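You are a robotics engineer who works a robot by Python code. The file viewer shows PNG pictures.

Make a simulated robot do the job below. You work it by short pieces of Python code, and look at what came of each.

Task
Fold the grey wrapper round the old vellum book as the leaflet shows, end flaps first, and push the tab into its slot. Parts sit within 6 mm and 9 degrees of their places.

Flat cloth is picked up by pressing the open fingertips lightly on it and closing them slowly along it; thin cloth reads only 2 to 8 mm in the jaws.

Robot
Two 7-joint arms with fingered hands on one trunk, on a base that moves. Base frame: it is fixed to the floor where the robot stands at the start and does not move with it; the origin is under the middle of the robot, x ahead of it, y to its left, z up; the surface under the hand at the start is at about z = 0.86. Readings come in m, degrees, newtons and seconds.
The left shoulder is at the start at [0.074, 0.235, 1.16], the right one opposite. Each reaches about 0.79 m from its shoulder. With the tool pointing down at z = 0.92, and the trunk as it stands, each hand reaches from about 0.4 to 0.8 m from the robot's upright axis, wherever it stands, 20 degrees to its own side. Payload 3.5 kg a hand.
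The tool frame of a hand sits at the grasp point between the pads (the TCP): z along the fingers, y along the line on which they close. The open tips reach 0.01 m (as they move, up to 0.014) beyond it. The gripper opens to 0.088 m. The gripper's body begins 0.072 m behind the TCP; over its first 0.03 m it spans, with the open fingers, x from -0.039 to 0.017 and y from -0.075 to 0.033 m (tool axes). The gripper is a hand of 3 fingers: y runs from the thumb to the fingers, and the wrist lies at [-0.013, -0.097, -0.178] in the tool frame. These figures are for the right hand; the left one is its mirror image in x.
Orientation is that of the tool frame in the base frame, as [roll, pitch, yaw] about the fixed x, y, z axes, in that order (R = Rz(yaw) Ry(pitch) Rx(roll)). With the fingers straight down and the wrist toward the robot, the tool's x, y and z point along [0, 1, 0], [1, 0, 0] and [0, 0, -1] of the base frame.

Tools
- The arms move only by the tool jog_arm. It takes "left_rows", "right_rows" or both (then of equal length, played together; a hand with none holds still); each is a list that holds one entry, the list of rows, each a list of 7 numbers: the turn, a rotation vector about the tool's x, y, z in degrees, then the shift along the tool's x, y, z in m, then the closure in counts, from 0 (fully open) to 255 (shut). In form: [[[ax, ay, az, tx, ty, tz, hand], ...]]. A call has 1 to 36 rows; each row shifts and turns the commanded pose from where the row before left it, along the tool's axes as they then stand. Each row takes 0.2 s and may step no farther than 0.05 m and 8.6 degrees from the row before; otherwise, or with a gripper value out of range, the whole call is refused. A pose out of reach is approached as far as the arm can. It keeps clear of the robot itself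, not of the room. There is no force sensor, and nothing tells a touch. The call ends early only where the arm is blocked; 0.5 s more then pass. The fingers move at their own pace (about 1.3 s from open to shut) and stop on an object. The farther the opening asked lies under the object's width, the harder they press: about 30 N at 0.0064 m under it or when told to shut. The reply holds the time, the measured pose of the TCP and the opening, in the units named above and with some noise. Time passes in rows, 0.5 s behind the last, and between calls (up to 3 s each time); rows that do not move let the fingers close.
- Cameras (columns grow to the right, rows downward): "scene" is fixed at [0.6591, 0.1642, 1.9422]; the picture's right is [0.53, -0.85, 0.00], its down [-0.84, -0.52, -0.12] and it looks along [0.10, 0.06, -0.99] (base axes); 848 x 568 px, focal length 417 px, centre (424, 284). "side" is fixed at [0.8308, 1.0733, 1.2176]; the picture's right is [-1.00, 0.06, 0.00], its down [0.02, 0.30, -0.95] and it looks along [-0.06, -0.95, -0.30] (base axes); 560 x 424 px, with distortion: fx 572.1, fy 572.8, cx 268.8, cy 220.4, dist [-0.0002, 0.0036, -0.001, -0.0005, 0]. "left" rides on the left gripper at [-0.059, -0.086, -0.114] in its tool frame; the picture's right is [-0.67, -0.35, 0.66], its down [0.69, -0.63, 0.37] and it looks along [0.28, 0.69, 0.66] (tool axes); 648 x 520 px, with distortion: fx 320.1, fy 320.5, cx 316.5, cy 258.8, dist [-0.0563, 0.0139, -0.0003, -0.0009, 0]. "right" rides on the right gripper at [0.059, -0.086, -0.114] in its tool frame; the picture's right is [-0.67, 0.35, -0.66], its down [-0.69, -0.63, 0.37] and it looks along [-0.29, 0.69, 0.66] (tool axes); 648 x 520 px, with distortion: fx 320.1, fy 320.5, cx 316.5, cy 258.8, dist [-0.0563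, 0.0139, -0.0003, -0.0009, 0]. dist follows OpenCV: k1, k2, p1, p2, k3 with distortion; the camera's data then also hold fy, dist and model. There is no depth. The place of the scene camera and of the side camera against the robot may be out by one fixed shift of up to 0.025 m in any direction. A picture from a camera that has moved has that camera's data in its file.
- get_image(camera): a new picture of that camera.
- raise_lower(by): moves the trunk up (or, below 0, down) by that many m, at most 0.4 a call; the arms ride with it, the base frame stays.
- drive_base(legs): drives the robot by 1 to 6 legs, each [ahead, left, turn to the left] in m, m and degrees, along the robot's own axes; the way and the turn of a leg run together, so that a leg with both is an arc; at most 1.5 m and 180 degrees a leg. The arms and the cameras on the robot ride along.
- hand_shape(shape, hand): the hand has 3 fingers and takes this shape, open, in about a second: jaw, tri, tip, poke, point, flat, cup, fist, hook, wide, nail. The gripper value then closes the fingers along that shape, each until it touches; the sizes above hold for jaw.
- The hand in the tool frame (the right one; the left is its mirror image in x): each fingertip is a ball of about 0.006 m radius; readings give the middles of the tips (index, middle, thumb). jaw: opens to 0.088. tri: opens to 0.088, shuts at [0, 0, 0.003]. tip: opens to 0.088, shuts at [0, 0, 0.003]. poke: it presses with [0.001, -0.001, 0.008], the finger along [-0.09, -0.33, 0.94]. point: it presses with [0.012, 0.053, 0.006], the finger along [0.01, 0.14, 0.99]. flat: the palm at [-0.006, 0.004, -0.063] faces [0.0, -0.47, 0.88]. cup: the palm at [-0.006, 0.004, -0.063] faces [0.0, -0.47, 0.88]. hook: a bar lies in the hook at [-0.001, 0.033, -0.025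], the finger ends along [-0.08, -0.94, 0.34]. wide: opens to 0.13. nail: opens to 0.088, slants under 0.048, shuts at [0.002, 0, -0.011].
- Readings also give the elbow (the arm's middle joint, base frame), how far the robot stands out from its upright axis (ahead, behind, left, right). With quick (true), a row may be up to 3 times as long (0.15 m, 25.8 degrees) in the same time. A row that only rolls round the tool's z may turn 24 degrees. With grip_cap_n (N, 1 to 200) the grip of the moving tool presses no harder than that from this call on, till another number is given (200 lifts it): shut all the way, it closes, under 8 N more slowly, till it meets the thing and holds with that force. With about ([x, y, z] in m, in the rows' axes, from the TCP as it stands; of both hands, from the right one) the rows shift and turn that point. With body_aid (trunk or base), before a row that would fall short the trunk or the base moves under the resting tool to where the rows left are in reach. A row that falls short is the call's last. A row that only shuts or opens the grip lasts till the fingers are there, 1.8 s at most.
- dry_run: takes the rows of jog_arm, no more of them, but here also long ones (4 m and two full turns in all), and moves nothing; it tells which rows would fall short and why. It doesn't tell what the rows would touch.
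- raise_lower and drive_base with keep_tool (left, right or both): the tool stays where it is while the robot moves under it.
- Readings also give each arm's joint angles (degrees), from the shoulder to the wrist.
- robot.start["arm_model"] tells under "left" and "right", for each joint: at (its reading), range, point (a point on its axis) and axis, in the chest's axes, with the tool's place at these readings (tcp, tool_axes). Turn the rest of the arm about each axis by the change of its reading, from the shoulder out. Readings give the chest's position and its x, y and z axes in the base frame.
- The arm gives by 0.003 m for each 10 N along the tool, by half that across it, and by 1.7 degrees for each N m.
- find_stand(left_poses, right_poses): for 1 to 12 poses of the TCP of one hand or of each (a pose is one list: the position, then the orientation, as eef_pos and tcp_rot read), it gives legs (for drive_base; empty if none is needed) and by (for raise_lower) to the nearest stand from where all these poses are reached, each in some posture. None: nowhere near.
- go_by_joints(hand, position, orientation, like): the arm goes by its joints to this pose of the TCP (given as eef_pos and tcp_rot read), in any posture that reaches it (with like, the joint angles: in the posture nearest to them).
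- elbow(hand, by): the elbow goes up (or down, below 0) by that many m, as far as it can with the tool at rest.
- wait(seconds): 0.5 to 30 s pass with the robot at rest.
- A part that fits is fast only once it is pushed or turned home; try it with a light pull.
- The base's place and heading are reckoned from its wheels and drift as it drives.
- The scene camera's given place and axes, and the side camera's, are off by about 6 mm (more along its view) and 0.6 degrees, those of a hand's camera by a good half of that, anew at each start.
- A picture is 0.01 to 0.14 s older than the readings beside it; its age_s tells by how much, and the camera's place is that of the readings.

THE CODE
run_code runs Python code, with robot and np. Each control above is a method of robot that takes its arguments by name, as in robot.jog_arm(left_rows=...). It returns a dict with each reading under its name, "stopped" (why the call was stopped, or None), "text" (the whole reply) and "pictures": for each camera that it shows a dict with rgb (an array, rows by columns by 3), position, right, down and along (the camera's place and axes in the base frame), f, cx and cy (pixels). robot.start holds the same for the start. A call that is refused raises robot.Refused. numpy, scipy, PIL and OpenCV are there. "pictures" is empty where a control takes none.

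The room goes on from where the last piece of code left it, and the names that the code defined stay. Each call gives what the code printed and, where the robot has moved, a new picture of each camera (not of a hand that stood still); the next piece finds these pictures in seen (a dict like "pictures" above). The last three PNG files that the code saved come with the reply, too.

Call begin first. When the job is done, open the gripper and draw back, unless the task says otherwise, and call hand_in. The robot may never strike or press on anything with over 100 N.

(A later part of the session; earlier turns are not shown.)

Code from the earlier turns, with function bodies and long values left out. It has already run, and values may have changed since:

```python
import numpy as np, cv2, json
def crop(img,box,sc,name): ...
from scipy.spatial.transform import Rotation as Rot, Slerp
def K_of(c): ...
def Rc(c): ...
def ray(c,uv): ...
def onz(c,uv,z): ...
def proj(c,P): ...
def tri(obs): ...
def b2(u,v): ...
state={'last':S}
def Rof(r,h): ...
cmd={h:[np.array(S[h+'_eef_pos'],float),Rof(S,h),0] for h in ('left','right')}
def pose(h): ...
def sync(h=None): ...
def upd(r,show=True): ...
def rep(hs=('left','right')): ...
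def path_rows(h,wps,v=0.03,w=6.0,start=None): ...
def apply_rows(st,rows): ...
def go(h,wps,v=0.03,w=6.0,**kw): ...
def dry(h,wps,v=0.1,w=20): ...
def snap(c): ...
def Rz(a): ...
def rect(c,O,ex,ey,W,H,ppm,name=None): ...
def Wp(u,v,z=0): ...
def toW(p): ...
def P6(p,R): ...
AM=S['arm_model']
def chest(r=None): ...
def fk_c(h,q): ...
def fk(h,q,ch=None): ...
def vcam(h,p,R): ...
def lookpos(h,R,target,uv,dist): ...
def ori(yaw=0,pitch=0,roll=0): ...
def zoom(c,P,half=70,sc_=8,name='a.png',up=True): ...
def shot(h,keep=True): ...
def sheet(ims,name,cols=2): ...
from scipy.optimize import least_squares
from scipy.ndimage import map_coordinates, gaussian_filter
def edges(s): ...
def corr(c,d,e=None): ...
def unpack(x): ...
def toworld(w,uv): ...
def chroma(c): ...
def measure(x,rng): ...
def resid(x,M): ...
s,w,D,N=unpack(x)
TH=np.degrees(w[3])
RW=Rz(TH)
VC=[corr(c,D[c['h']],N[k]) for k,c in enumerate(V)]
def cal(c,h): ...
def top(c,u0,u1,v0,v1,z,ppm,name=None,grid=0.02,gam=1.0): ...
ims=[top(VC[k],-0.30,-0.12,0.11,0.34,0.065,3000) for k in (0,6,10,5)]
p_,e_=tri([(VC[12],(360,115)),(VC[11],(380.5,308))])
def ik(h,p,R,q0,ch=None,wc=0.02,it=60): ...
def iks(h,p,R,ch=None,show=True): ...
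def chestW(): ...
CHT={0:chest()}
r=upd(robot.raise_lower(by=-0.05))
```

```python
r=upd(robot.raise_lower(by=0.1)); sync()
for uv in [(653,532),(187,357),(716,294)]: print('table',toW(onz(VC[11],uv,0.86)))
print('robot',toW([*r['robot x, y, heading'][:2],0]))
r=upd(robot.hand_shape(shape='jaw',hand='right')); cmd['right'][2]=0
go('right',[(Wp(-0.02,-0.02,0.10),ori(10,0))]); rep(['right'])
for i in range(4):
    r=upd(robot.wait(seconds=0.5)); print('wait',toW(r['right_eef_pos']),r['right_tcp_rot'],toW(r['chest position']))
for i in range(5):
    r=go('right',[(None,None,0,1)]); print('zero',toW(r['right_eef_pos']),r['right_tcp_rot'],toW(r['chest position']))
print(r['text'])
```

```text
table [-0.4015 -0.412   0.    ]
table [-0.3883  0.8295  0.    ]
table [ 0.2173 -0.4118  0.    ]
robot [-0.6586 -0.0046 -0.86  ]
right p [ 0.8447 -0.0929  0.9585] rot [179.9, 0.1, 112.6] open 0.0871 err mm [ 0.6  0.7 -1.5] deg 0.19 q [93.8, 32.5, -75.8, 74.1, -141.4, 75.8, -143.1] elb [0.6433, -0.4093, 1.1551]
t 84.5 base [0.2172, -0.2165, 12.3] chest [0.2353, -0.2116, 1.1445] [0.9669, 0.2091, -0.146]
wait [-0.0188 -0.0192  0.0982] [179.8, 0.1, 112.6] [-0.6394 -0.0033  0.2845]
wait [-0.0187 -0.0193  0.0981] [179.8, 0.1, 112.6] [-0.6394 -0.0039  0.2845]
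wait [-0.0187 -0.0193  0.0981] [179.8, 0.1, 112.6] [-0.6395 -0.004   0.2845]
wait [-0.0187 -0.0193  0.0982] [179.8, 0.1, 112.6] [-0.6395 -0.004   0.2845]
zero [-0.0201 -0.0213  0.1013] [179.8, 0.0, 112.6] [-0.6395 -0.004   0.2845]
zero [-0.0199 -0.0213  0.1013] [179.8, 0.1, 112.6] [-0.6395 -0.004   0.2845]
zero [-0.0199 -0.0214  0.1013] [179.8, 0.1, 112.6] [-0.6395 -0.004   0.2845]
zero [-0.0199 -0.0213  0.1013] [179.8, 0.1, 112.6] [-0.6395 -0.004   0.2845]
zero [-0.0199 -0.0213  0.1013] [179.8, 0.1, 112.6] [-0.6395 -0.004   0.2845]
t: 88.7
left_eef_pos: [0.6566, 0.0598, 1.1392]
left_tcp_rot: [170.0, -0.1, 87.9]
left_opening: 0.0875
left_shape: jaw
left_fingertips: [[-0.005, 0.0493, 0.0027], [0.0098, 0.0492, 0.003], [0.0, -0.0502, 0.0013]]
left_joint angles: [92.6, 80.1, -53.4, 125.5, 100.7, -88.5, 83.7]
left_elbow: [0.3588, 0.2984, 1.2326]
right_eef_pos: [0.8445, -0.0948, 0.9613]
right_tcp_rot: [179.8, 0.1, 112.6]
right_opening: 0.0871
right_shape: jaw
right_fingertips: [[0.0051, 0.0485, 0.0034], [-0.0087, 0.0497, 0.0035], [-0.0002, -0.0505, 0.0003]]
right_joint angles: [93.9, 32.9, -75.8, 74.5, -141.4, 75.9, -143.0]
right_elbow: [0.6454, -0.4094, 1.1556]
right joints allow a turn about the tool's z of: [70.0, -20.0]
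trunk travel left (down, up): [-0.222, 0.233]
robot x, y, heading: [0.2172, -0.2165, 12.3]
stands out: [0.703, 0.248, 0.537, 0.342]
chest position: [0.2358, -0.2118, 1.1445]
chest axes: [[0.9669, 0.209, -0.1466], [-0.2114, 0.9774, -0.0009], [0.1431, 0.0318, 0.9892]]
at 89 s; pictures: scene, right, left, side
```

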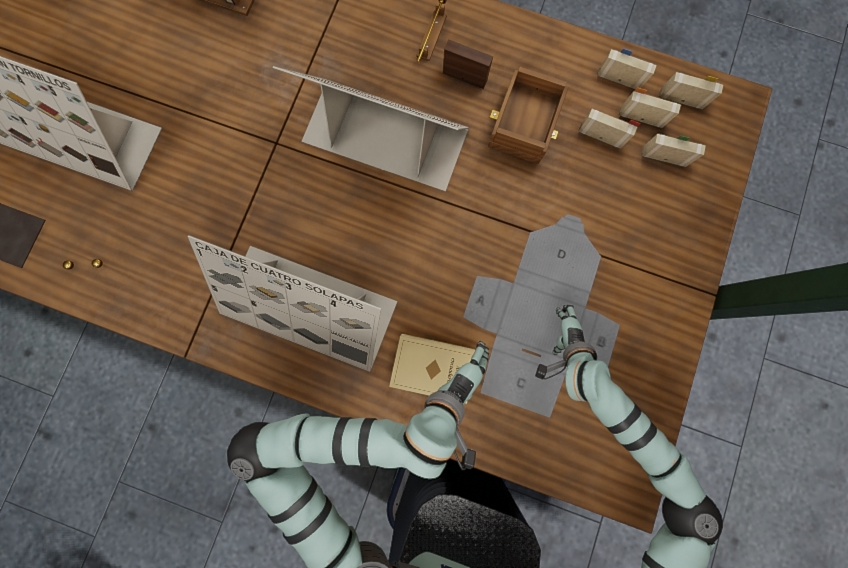

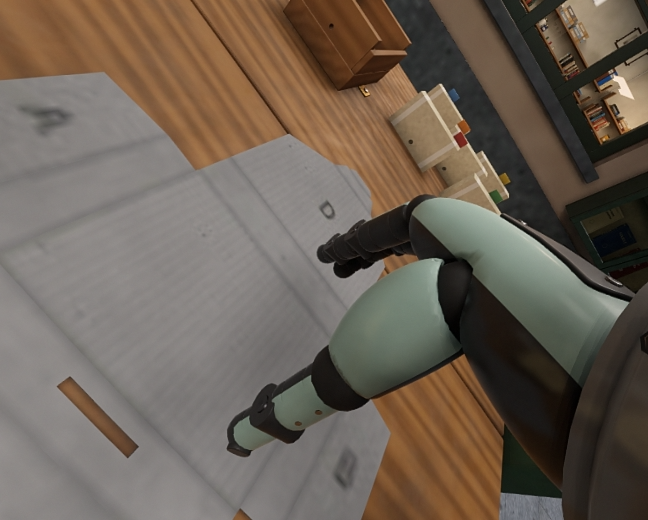

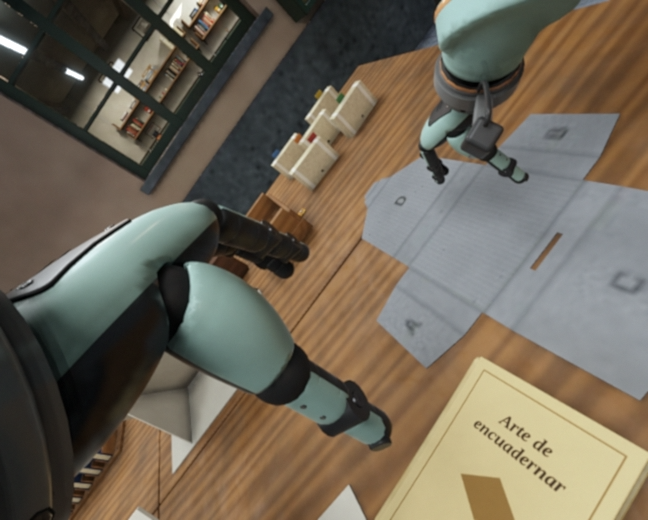

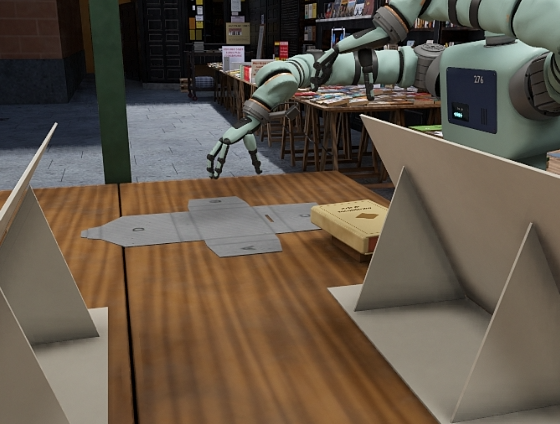

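```python
sync()
go('right',[(Wp(-0.1,-0.2,0.25),ori(10,0))])
p,R=Wp(-0.1,-0.2,0.25),ori(10,0)
o=iks('right',p,R)
like=[o_ for o_ in o if o_[0][5]<0 and o_[0][4]>0][0][0]
r=upd(robot.go_by_joints(hand='right',position=list(map(float,p)),orientation=list(map(float,R.as_euler('xyz',degrees=True))),like=list(map(float,like)))); sync('right'); rep()
```

```text
right [ 94.  70. -62. 103. 104. -90.  73.] margin 41 elbow [-0.3716 -0.4453  0.3639] wrist [-0.1932 -0.2294  0.4278]
   right [ 120.   73.  -97.  103. -111.   69. -150.] margin 22 elbow [-0.3958 -0.4327  0.4394] wrist [-0.1932 -0.2293  0.4278]
left p [0.6569 0.0591 1.1387] rot [170.1, -0.1, 87.9] open 0.0875 err mm [ 0.3 -0.7 -0.5] deg 0.1 q [90.5, 79.3, -51.7, 125.4, 100.2, -89.4, 83.8] elb [0.3599, 0.2994, 1.2337]
right p [ 0.8048 -0.2862  1.111 ] rot [179.9, 0.0, 112.6] open 0.0871 err mm [0. 0. 0.] deg 0.0 q [93.8, 70.2, -60.8, 104.1, 104.1, -90.5, 74.1] elb [0.5902, -0.5848, 1.2225]
t 96.0 base [0.2172, -0.2165, 12.3] chest [0.2355, -0.2128, 1.1479] [0.9673, 0.2092, -0.1432]
at 96 s; pictures: scene, right, side
```

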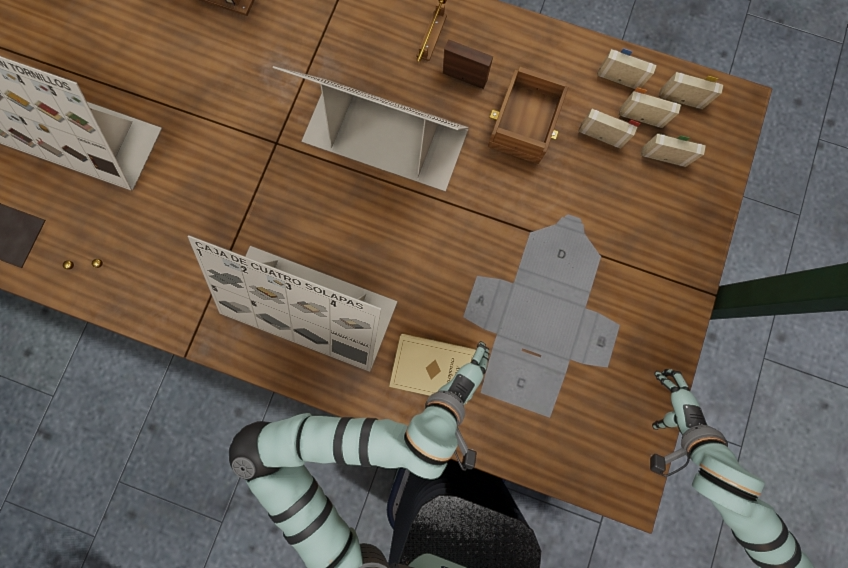

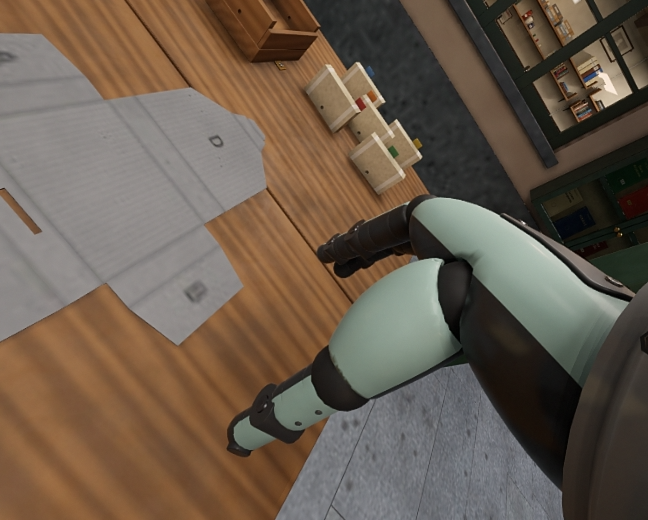

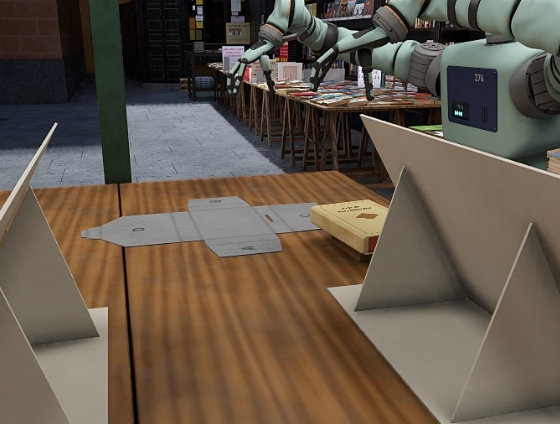

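```python
def tips(h,r=None):
    r=r or state['last']; R=Rof(r,h); return np.array([toW(np.array(r[h+'_eef_pos'])+R.apply(t)) for t in r[h+'_fingertips']])
def brief(h):
    r=state['last']; p,R=pose(h)
    print(h[0],'cmd',np.round(toW(cmd[h][0])*1000,1),'err',np.round(RW.inv().apply(p-cmd[h][0])*1000,1),'rot err',np.round(RW.inv().apply((R*cmd[h][1].inv()).as_rotvec(degrees=True)),1),'tips',np.round(tips(h)*1000,1).tolist())
R=ori(10,1.8)
go('right',[(Wp(0.0,0,0.08),R),(Wp(0,0,0.02),R)]); go('right',[(None,None,None,2)]); brief('right')
for z in (0.016,0.013,0.011,0.009,0.008,0.007,0.006):
    go('right',[(Wp(0,0,z),R,None,2)]); brief('right')
```

```text
r cmd [ 0.  0. 20.] err [-1.9 -1.7  1.2] rot err [-0.   0.2  0. ] tips [[45.0, 11.7, 19.2], [48.6, -1.6, 19.1], [-51.6, -10.7, 19.5]]
r cmd [ 0.  0. 16.] err [-1.3  0.6  0.8] rot err [0.1 0.2 0. ] tips [[45.7, 14.1, 14.8], [49.2, 0.7, 14.7], [-51.0, -8.4, 15.1]]
r cmd [ 0.  0. 13.] err [-1.4 -0.3 -0.8] rot err [-0.   0.2  0. ] tips [[45.6, 13.2, 10.2], [49.2, -0.2, 10.1], [-51.0, -9.3, 10.5]]
r cmd [ 0.  0. 11.] err [-1.1 -0.1 -0.2] rot err [-0.   0.2  0. ] tips [[45.8, 13.4, 8.8], [49.4, 0.0, 8.7], [-50.8, -9.0, 9.1]]
r cmd [0. 0. 9.] err [-1.7 -1.6  1.1] rot err [-0.   0.2  0.1] tips [[45.3, 12.0, 8.1], [48.9, -1.4, 8.0], [-51.3, -10.6, 8.4]]
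r cmd [0. 0. 8.] err [-1.2 -1.6  1.8] rot err [-0.   0.1  0.2] tips [[45.7, 12.1, 7.8], [49.3, -1.3, 7.8], [-51.5, -10.9, 6.9]]
r cmd [0. 0. 7.] err [-1.8 -1.1  2.9] rot err [ 0.  -0.   0.2] tips [[45.1, 12.5, 8.0], [48.8, -2.1, 8.6], [-51.4, -9.6, 6.6]]
r cmd [0. 0. 6.] err [-1.9 -1.3  4.2] rot err [-0.   0.1  0.2] tips [[45.0, 12.3, 8.2], [48.4, -1.2, 9.1], [-49.8, -9.7, 7.0]]
at 105 s; pictures: scene, right, side
```

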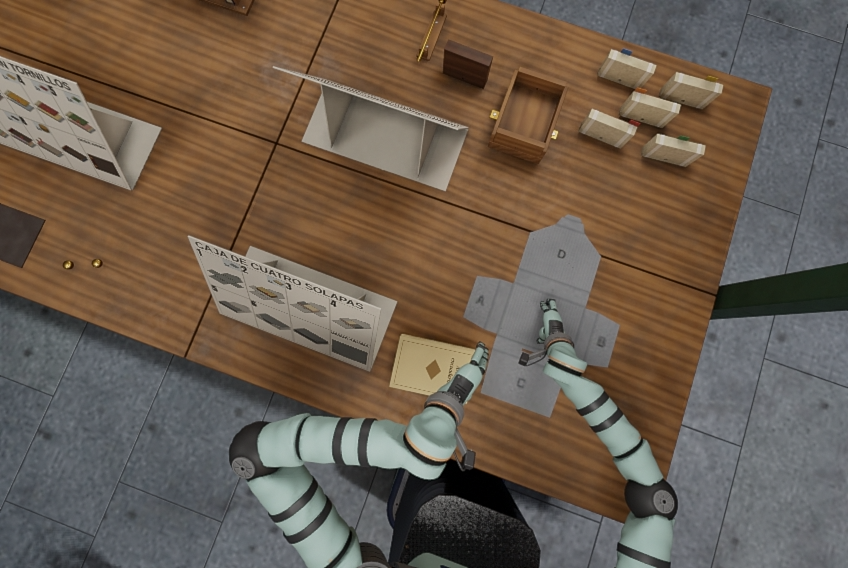

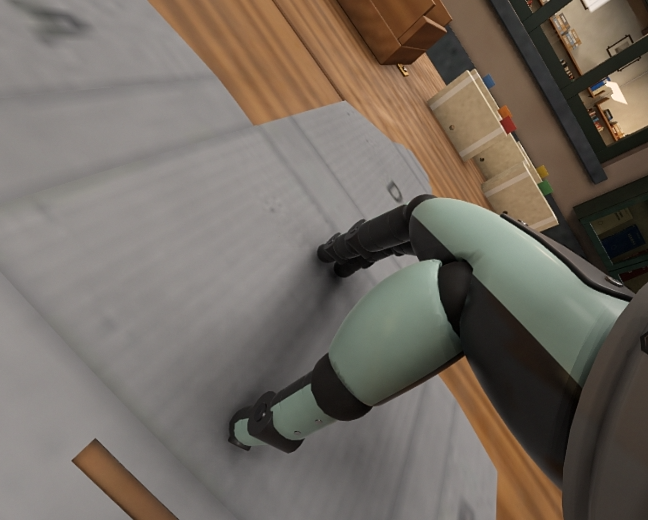

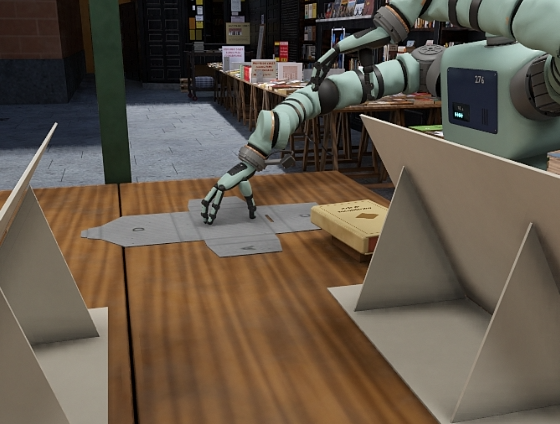

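```python
go('right',[(Wp(0,0,0.007),R,None,1),(Wp(-0.05,-0.03,0.007),R)],v=0.008); brief('right')
```

```text
r cmd [-50. -30.   7.] err [ 0.4 -0.7  3.5] rot err [0.2 0.7 0.1] tips [[-2.7, -17.1, 8.1], [0.7, -30.7, 8.8], [-90.3, -38.2, 8.1]]
at 110 s; pictures: scene, right, side
```

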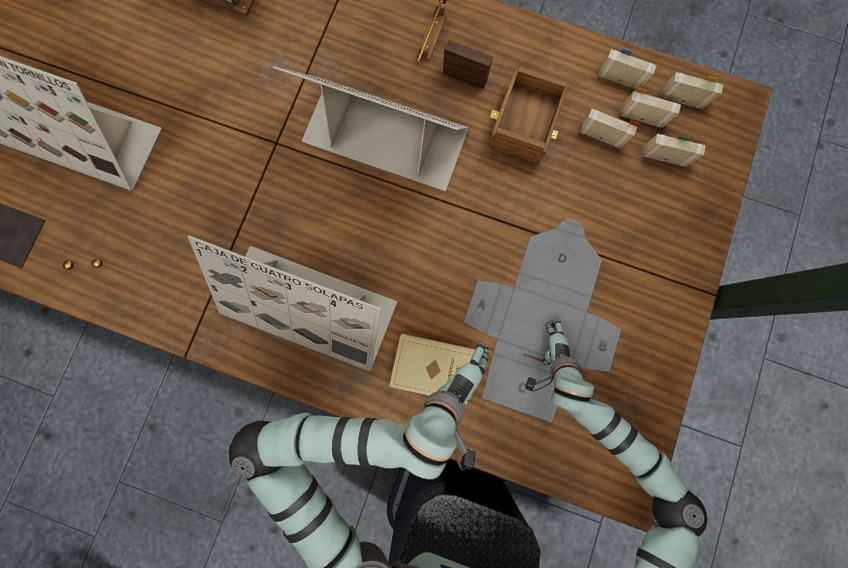

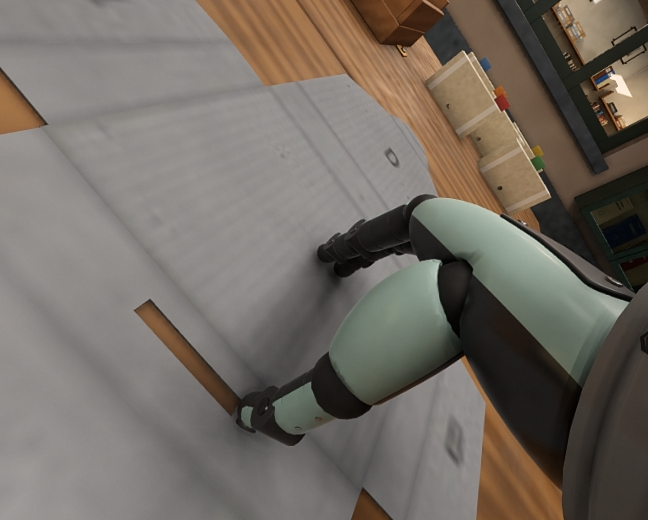

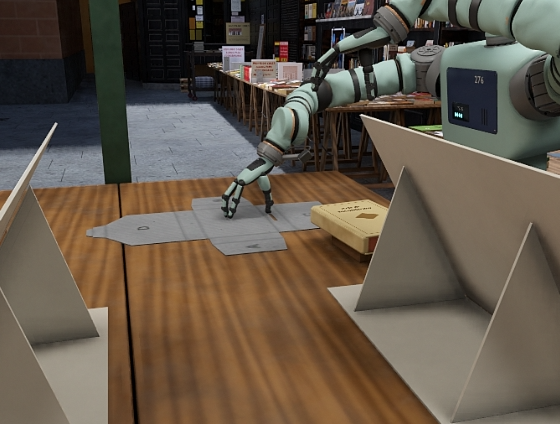

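```python
go('right',[(Wp(-0.05,-0.03,0.08),R)],v=0.015)
upd(robot.hand_shape(shape='flat',hand='right')); r=upd(robot.wait(seconds=1.0)); print(r['right_fingertips']); brief('right')
c=cal(snap('left'),'left'); _=zoom(c,Wp(-0.02,-0.03,0.09),80,6,'a.png')
```

```text
[[0.0101, 0.0773, -0.0174], [-0.0089, 0.089, -0.0172], [0.0337, 0.048, -0.039]]
r cmd [-50. -30.  80.] err [ 1.  -0.4 -1.5] rot err [-0.   0.1  0. ] tips [[24.8, -7.1, 98.2], [39.6, -23.8, 98.3], [-8.8, 10.9, 118.9]]
at 115 s; pictures: scene, right, side, a.png
```

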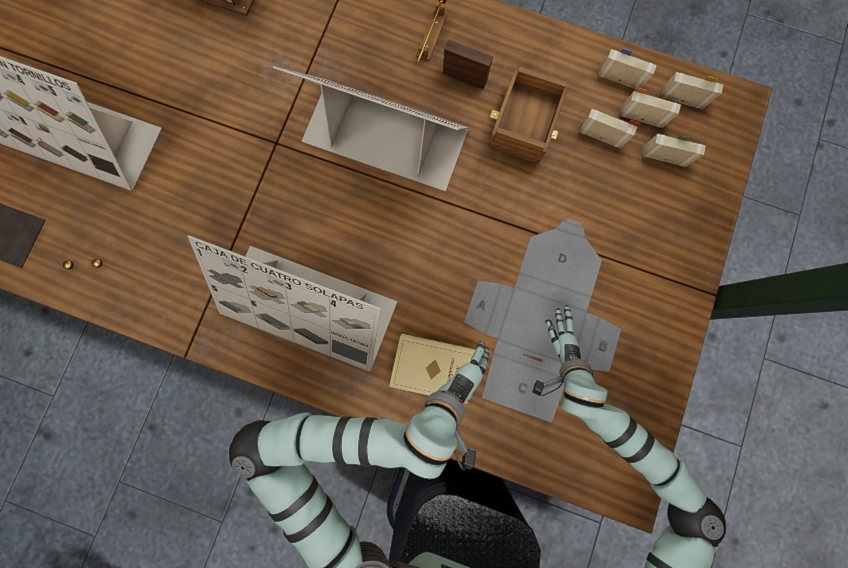

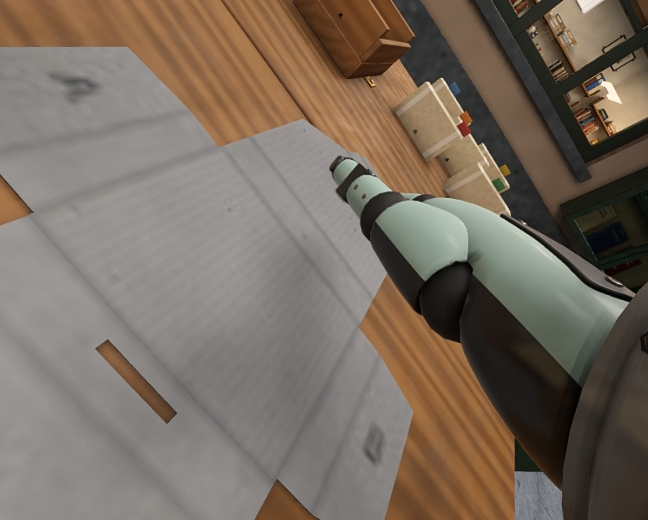

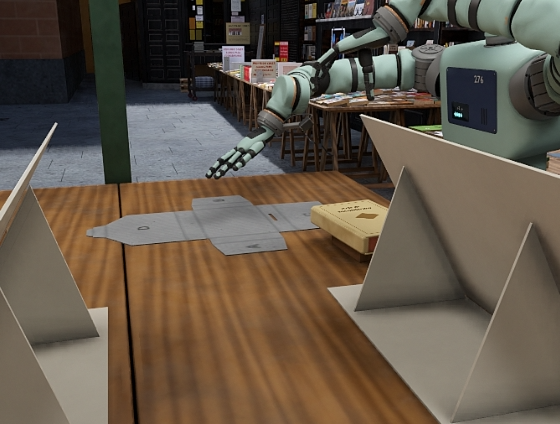

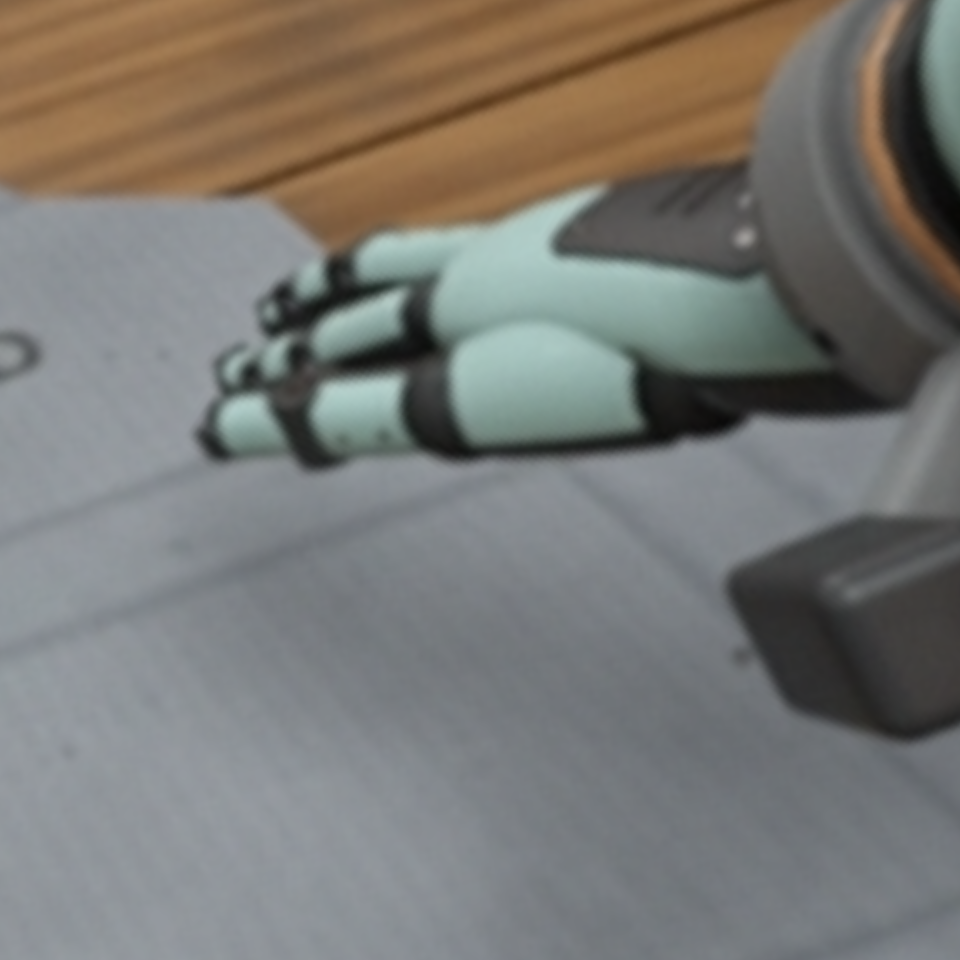

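```python
def at(pt,R,off): return np.array(pt)-R.apply(off)
R=ori(10,-12); off=[0,0.083,-0.0173]
print(dry('right',[(at(Wp(0.0,-0.006,0.05),R,off),R),(at(Wp(0.0,-0.006,0.007),R,off),R),(at(Wp(-0.2,-0.1,0.007),R,off),R)]))
go('right',[(at(Wp(0.0,-0.006,0.05),R,off),R),(at(Wp(0.0,-0.006,0.02),R,off),R)]); brief('right')
for z in (0.012,0.008,0.005,0.003):
    go('right',[(at(Wp(0.0,-0.006,z),R,off),R,None,2)]); brief('right')
go('right',[(at(Wp(-0.045,-0.03,0.003),R,off),R)],v=0.008); brief('right')
```

```text
every row is in reach
right fingertips at the last pose, as now bent (base frame): [[0.678, -0.203, 0.867], [0.695, -0.217, 0.864], [0.645, -0.191, 0.895]]
r cmd [-83.5 -20.7  20.3] err [ 0.8  1.3 -0. ] rot err [-0.2  0.3  0.2] tips [[-6.0, 3.5, 20.2], [8.0, -12.1, 18.2], [-34.4, 23.6, 48.1]]
r cmd [-83.5 -20.7  12.3] err [ 0.7  0.9 -1. ] rot err [-0.2  0.3  0.2] tips [[-6.2, 3.0, 11.2], [7.9, -12.5, 9.2], [-34.5, 23.1, 39.1]]
r cmd [-83.5 -20.7   8.3] err [-0.1 -0.6 -1.2] rot err [-0.1 -0.1  0.2] tips [[-6.9, 1.5, 7.6], [8.2, -13.7, 6.2], [-35.4, 21.6, 35.3]]
r cmd [-83.5 -20.7   5.3] err [-0.6 -1.3  1.6] rot err [ 0.1 -0.4  0.2] tips [[-7.5, 0.8, 7.8], [9.6, -14.7, 6.7], [-36.1, 20.9, 35.5]]
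r cmd [-83.5 -20.7   3.3] err [ 1.3 -0.6  1.9] rot err [ 0.1 -0.7  0.2] tips [[-3.7, 2.0, 7.1], [10.9, -13.8, 6.5], [-34.4, 21.5, 34.0]]
r cmd [-128.5  -44.7    3.3] err [1.2 0.3 2.6] rot err [-0.  -1.   0.3] tips [[-45.8, -19.1, 10.4], [-35.2, -37.0, 5.7], [-79.7, -1.4, 34.9]]
at 121 s; pictures: scene, right, side
```

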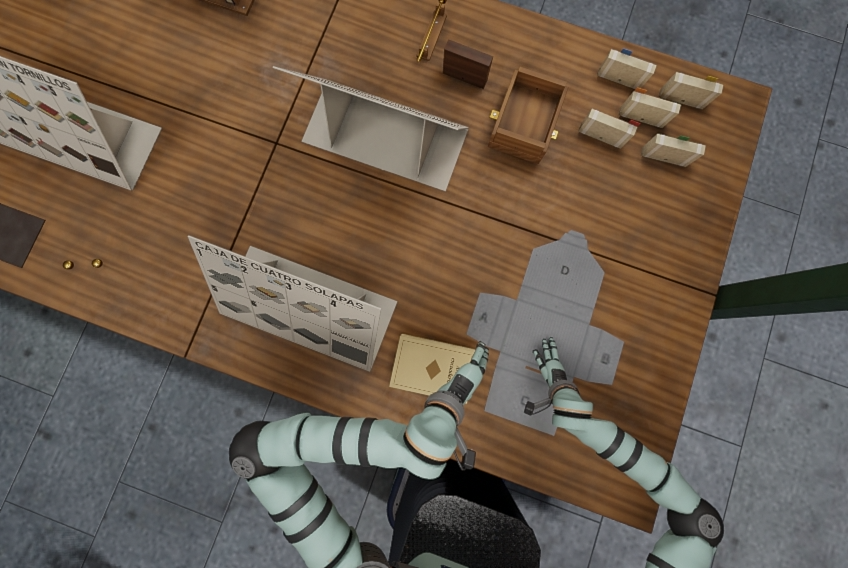

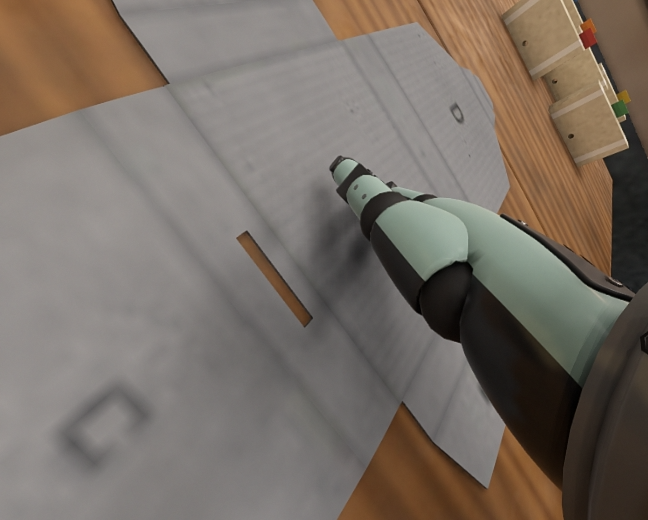

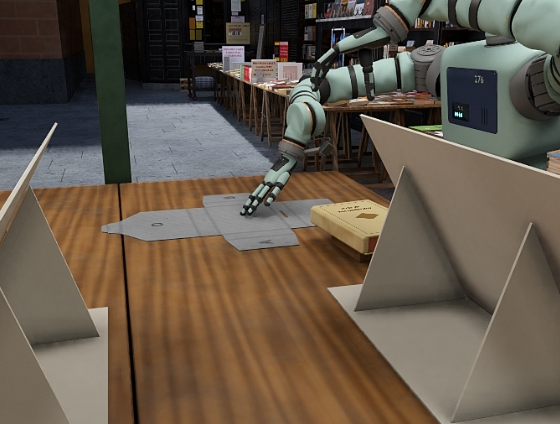

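```python
SH=dict(s); E0=edges(SH)
def fit_wrap(cams,w0,rngs=(12,8,4,3),sel=None,verbose=True,z=0.0012):
    """w0=(u,v,deg) in W"""
    wv=np.array(w0,float)
    def ww(wv): p=Wp(wv[0],wv[1],z); return np.r_[p,np.radians(TH+wv[2])]
    CHs=[chroma(c) for c in cams]
    for rng in rngs:
        Ms=[]
        for cc,(ch,br,gr) in zip(cams,CHs):
            H,Wd=ch.shape; m=[]
            for ei,(p,q) in enumerate(E0[:-4]):
                if sel and not sel((p+q)/2): continue
                L=np.linalg.norm(q-p); n=max(2,int(L/0.006)); nrm=np.array([-(q-p)[1],(q-p)[0]])/L
                for t in (np.arange(n)+0.5)/n*0.8+0.1:
                    pt=p+(q-p)*t; P3=toworld(ww(wv),[pt,pt+(q-p)/L*0.001,pt+nrm*0.001])
                    if (P3[0]-cc['position'])@cc['along']<0.05: continue
                    a,b,o=proj(cc,P3); d=(b-a)/np.linalg.norm(b-a); nn=np.array([-d[1],d[0]]); nn*=np.sign(nn@(o-a))
                    if not(12<a[0]<Wd-12 and 12<a[1]<H-12): continue
                    ts=np.arange(-rng,rng+0.01,0.25); X=a[None]+ts[:,None]*nn
                    f,bb,gg=[map_coordinates(A_,[X[:,1],X[:,0]],order=1) for A_ in (ch,br,gr)]
                    lo,hi=f[:4].mean(),f[-4:].mean()
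                    if not(lo<0.04 and hi>0.13 and bb[:4].mean()>75 and gg[:4].mean()<0.035 and bb[-4:].mean()<150): continue
                    j=np.argmax(f>(lo+hi)/2)
                    if j<1 or (f[j:]<(lo+hi)/2).any(): continue
                    tt=ts[j-1]+0.25*((lo+hi)/2-f[j-1])/(f[j]-f[j-1]); m.append([*pt,*(a+tt*nn),*nn])
            Ms.append(np.array(m).reshape(-1,6))
        f_=lambda v_: np.concatenate([((proj(cc,toworld(ww(v_),m[:,:2]))-m[:,2:4])*m[:,4:6]).sum(1) for cc,m in zip(cams,Ms) if len(m)])
        res=least_squares(f_,wv,loss='soft_l1',x_scale=[0.001,0.001,0.3]); wv=res.x
    if verbose: print('wrap',np.round(wv*[1000,1000,1],1),[len(m) for m in Ms],'rms',round(float(np.sqrt(np.mean(res.fun**2))),2))
    return wv
def scene(): return cal(snap('scene'),'scene')
wv=fit_wrap([scene()],(-0.04,-0.02,0))
go('right',[(at(Wp(-0.12,-0.07,0.003),R,off),R)],v=0.008); brief('right')
wv=fit_wrap([scene()],wv+[-0.065,-0.035,0])
```

```text
wrap [-38.7 -22.1   0.3] [241] rms 0.34
r cmd [-203.5  -84.7    3.3] err [1.3 0.6 2.1] rot err [-0.  -1.   0.3] tips [[-120.7, -58.8, 9.9], [-111.8, -75.4, 5.2], [-154.6, -41.1, 34.4]]
wrap [-94.6 -51.4   1.3] [229] rms 0.34
at 124 s; pictures: scene, right, side
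```

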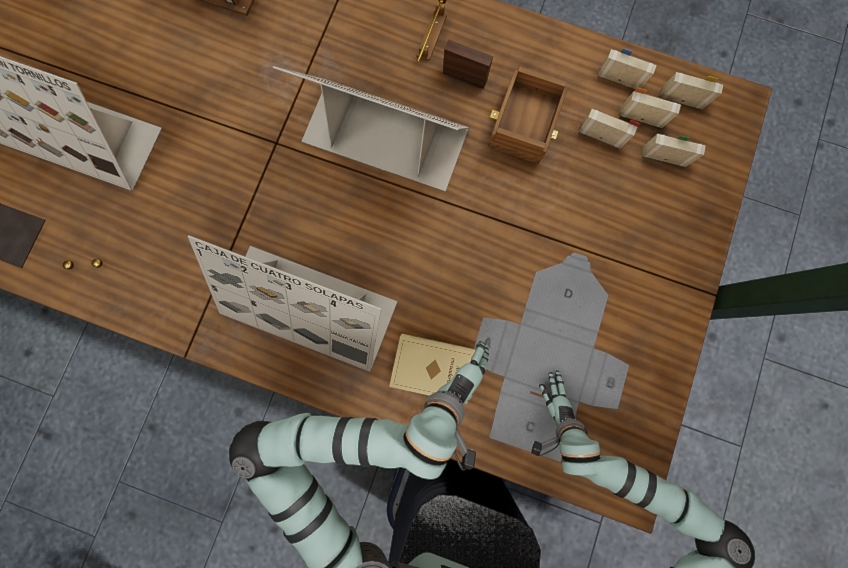

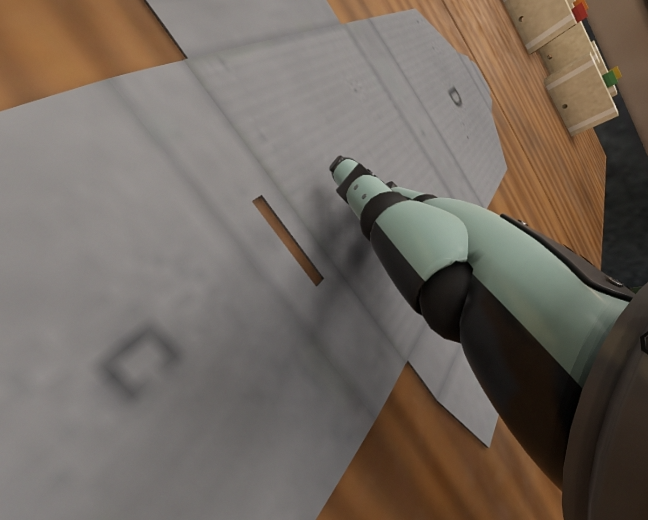

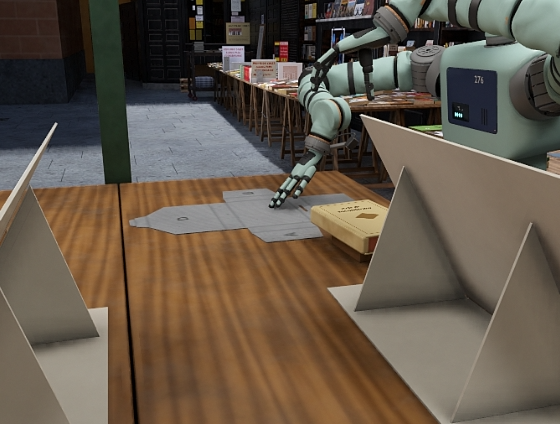

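```python
a0=np.array([wv[0]+0.035,wv[1]+0.015])
go('right',[(at(Wp(-0.12,-0.07,0.025),R,off),R),(at(Wp(*a0,0.025),R,off),R),(at(Wp(*a0,0.003),R,off),R,None,4)]); brief('right')
a1=a0+[-0.10,-0.048]
go('right',[(at(Wp(*a1,0.003),R,off),R)],v=0.008); brief('right')
wv=fit_wrap([scene()],wv+[-0.075,-0.036,0])
d=(np.array([-0.202,-0.10])-wv[:2])/0.78; print(d)
go('right',[(at(Wp(*(a1+d),0.003),R,off),R)],v=0.008); brief('right')
go('right',[(at(Wp(*(a1+d),0.03),R,off),R,None,3),(Wp(-0.2,-0.28,0.15),ori(15,0))])
wv=fit_wrap([scene()],(-0.2,-0.1,wv[2]))
```

```text
r cmd [-143.1  -51.1    3.3] err [-0.2 -0.3  2.4] rot err [ 0.1 -0.7  0.2] tips [[-61.7, -26.2, 9.8], [-49.8, -42.6, 6.7], [-95.4, -8.5, 34.5]]
r cmd [-243.1  -99.1    3.3] err [-1.5 -0.4  3.4] rot err [ 0.1 -1.1  0.3] tips [[-163.1, -74.2, 11.3], [-154.4, -91.6, 5.1], [-197.0, -56.5, 35.9]]
wrap [-193.7  -97.5    0.2] [199] rms 0.37
[-0.0107 -0.0032]
r cmd [-253.7 -102.3    3.3] err [ 0.4 -1.4  3.1] rot err [ 0.1 -1.1  0.3] tips [[-171.9, -78.4, 11.0], [-162.1, -96.1, 5.8], [-205.8, -60.7, 35.6]]
wrap [-207.8 -101.3    0.9] [223] rms 0.37
at 133 s; pictures: scene, right, side
```

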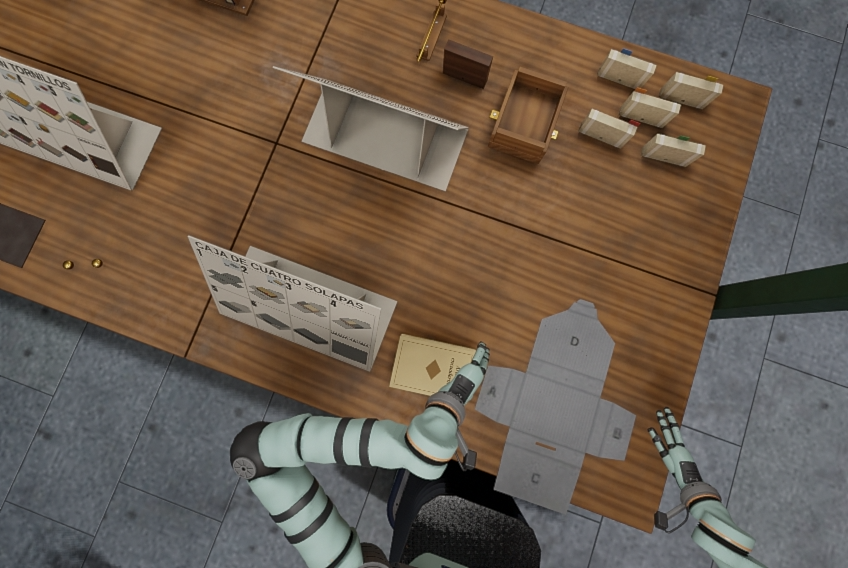

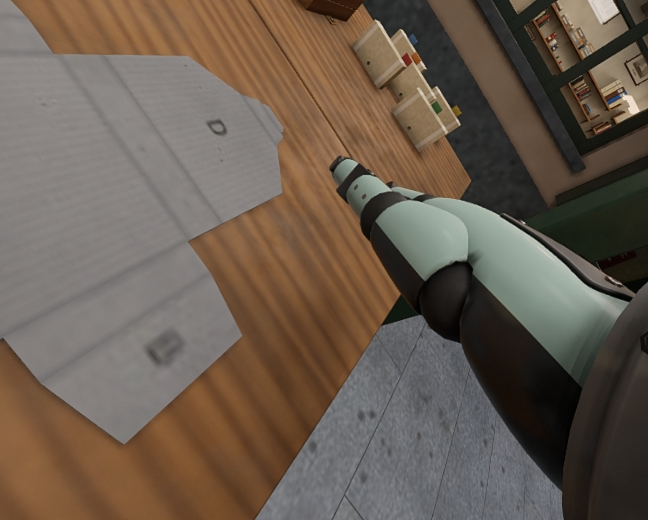

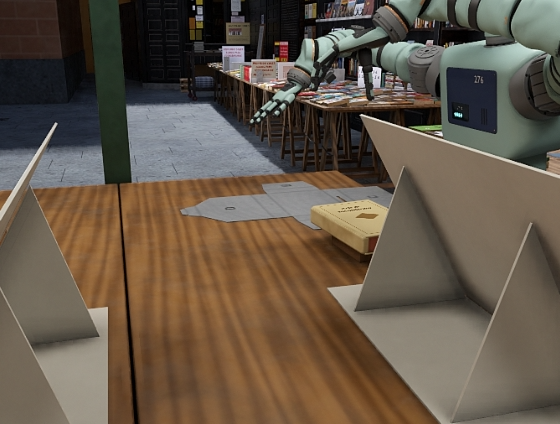

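```python
def ch_shift(du,dv,base=None):
    cp,cR=base or chest(); return cp+RW.apply([du,dv,0]),cR
for du,dv in ((0,0),(-0.06,0.0),(-0.08,-0.06)):
    print('=== base shift',du,dv)
    for nm,h,p,R in [('Lpick','left',Wp(-0.228,0.328,0.047),ori(7,15,-12)),('Rpick','right',Wp(-0.19,0.127,0.047),ori(7,2,12)),('Lplace','left',Wp(-0.216,0.0,0.016),ori(0,15,-12)),('Rplace','right',Wp(-0.203,-0.2,0.016),ori(0,2,12)),
       ('A','left',Wp(-0.208,0.075,0.0),ori(-90,0)),('B','right',Wp(-0.208,-0.28,0.0),ori(90,0))]:
        o=[o_ for o_ in iks(h,p,R,ch_shift(du,dv),False) if o_[0][5]<0]
        print(nm,*[(np.round(q),round(mg),np.round(toW(pts[3]),2)) for q,mg,pts in o[:1]])
```

```text
=== base shift 0 0
Lpick (array([ -2.,  46.,  10., 135.,  56., -81.,  63.]), 9, array([-0.61,  0.46,  0.07]))
Rpick (array([  76.,   14.,  -66.,   96.,   62., -102.,  119.]), 37, array([-0.3 , -0.22,  0.18]))
Lplace (array([  34.,   16.,  -47.,  123.,   26., -112.,  101.]), 21, array([-0.44,  0.28,  0.02]))
Rplace (array([  21.,   33.,  -12.,  128.,   61., -107.,   74.]), 16, array([-0.5 , -0.39,  0.04]))
A (array([ 55.,  47., -49., 103., 108., -76., -14.]), 41, array([-0.37,  0.4 ,  0.16]))
B (array([ 36.,  63., -27.,  97., 128., -92., -37.]), 36, array([-0.46, -0.49,  0.17]))
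=== base shift -0.06 0.0
Lpick (array([ 10.,  45.,   5., 125.,  55., -82.,  61.]), 19, array([-0.62,  0.45,  0.07]))
Rpick (array([ 80.,  14., -65.,  83.,  61., -89., 108.]), 37, array([-0.36, -0.21,  0.2 ]))
Lplace (array([  44.,   22.,  -48.,  113.,   32., -103.,  103.]), 31, array([-0.45,  0.3 ,  0.06]))
Rplace (array([  29.,   30.,  -11.,  115.,   59., -102.,   68.]), 29, array([-0.52, -0.38,  0.04]))
A (array([ 58.,  39., -43.,  86., 111., -85., -21.]), 53, array([-0.41,  0.36,  0.15]))
B (array([  45.,   54.,  -27.,   80.,  128., -101.,  -38.]), 36, array([-0.47, -0.45,  0.16]))
=== base shift -0.08 -0.06
Lpick (array([  9.,  54.,   7., 114.,  62., -69.,  53.]), 30, array([-0.64,  0.42,  0.11]))
Rpick (array([ 88.,   3., -69.,  63.,  62., -79., 103.]), 26, array([-0.38, -0.2 ,  0.23]))
Lplace (array([ 44.,  34., -46., 115.,  36., -94., 101.]), 29, array([-0.47,  0.3 ,  0.09]))
Rplace (array([  35.,   23.,  -17.,  110.,   53., -104.,   72.]), 34, array([-0.51, -0.39,  0.04]))
A (array([ 55.,  42., -37.,  81., 116., -92., -28.]), 48, array([-0.44,  0.32,  0.15]))
B (array([ 51.,  47., -31.,  78., 122., -98., -34.]), 42, array([-0.46, -0.48,  0.15]))
at 133 s; pictures: none, as the robot has not moved
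```

```python
upd(robot.hand_shape(shape='jaw',hand='right')); cmd['right'][2]=0
r=upd(robot.drive_base(legs=[[-0.06,0,0]])); sync()
def hshot(h): return cal(snap(h),h)
cs=[]
go('left',[(Wp(-0.27,0.10,0.20),ori(-10,10))]); go('left',[(None,None,None,2)]); cs.append(hshot('left')); rep(['left'])
go('right',[(Wp(-0.27,-0.2,0.16),ori(15,5))]); go('right',[(None,None,None,2)]); cs.append(hshot('right')); rep(['right'])
go('left',[(Wp(-0.25,0.28,0.2),ori(5,10))]); go('left',[(None,None,None,2)]); cs.append(hshot('left')); rep(['left'])
go('right',[(Wp(-0.22,0.03,0.14),ori(25,10))]); go('right',[(None,None,None,2)]); cs.append(hshot('right')); rep(['right'])
for c in cs+[scene()]:
    try: fit_wrap([c],wv)
    except Exception as e: print(e)
sheet([top(c,-0.30,-0.12,0.11,0.34,0.065,3000) for c in cs],'a.png',2)
sheet([c['rgb'] for c in cs],'b.png',2)
```

```text
left p [ 0.5748 -0.0314  1.0591] rot [170.0, 0.0, 92.5] open 0.0875 err mm [ 0.7 -1.  -0.9] deg 0.02 q [92.6, 65.7, -63.7, 137.0, 88.6, -102.4, 116.3] elb [0.3674, 0.2535, 1.2097]
t 137.2 base [0.1595, -0.2291, 12.3] chest [0.1766, -0.226, 1.1436] [0.9671, 0.208, -0.1462]
right p [ 0.6428 -0.3218  1.0187] rot [174.8, -0.3, 117.5] open 0.0869 err mm [ 3.9  1.5 -1.3] deg 0.36 q [80.4, 84.7, -62.5, 136.5, 83.1, -76.1, 86.6] elb [0.4815, -0.6668, 1.2012]
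t 139.4 base [0.1595, -0.2291, 12.3] chest [0.1779, -0.2263, 1.1448] [0.9671, 0.208, -0.1463]
left p [0.556  0.1518 1.058 ] rot [170.1, 0.3, 107.2] open 0.0875 err mm [ 1.3  2.1 -2. ] deg 0.42 q [77.0, 98.2, -56.7, 135.7, 84.5, -80.2, 96.0] elb [0.2077, 0.3086, 1.2274]
t 142.3 base [0.1595, -0.2291, 12.3] chest [0.1765, -0.2252, 1.1445] [0.9672, 0.2079, -0.146]
right p [ 0.6416 -0.0835  0.9998] rot [170.2, 0.0, 127.7] open 0.0869 err mm [ 3.6  4.5 -0.2] deg 0.3 q [91.8, 39.1, -70.7, 112.2, 71.8, -87.6, 98.2] elb [0.5866, -0.4544, 1.1569]
t 145.3 base [0.1595, -0.2291, 12.3] chest [0.1781, -0.2242, 1.1428] [0.9669, 0.2077, -0.1479]
wrap [-207.1  -98.9    1. ] [154] rms 0.41
wrap [-208.6 -101.3    0.9] [152] rms 0.36
wrap [-207.1 -101.5    1.1] [43] rms 0.37
wrap [-207.4 -102.3    0.9] [100] rms 0.26
wrap [-207.8 -101.4    0.9] [220] rms 0.32
at 145 s; pictures: scene, right, left, side, a.png, b.png
```

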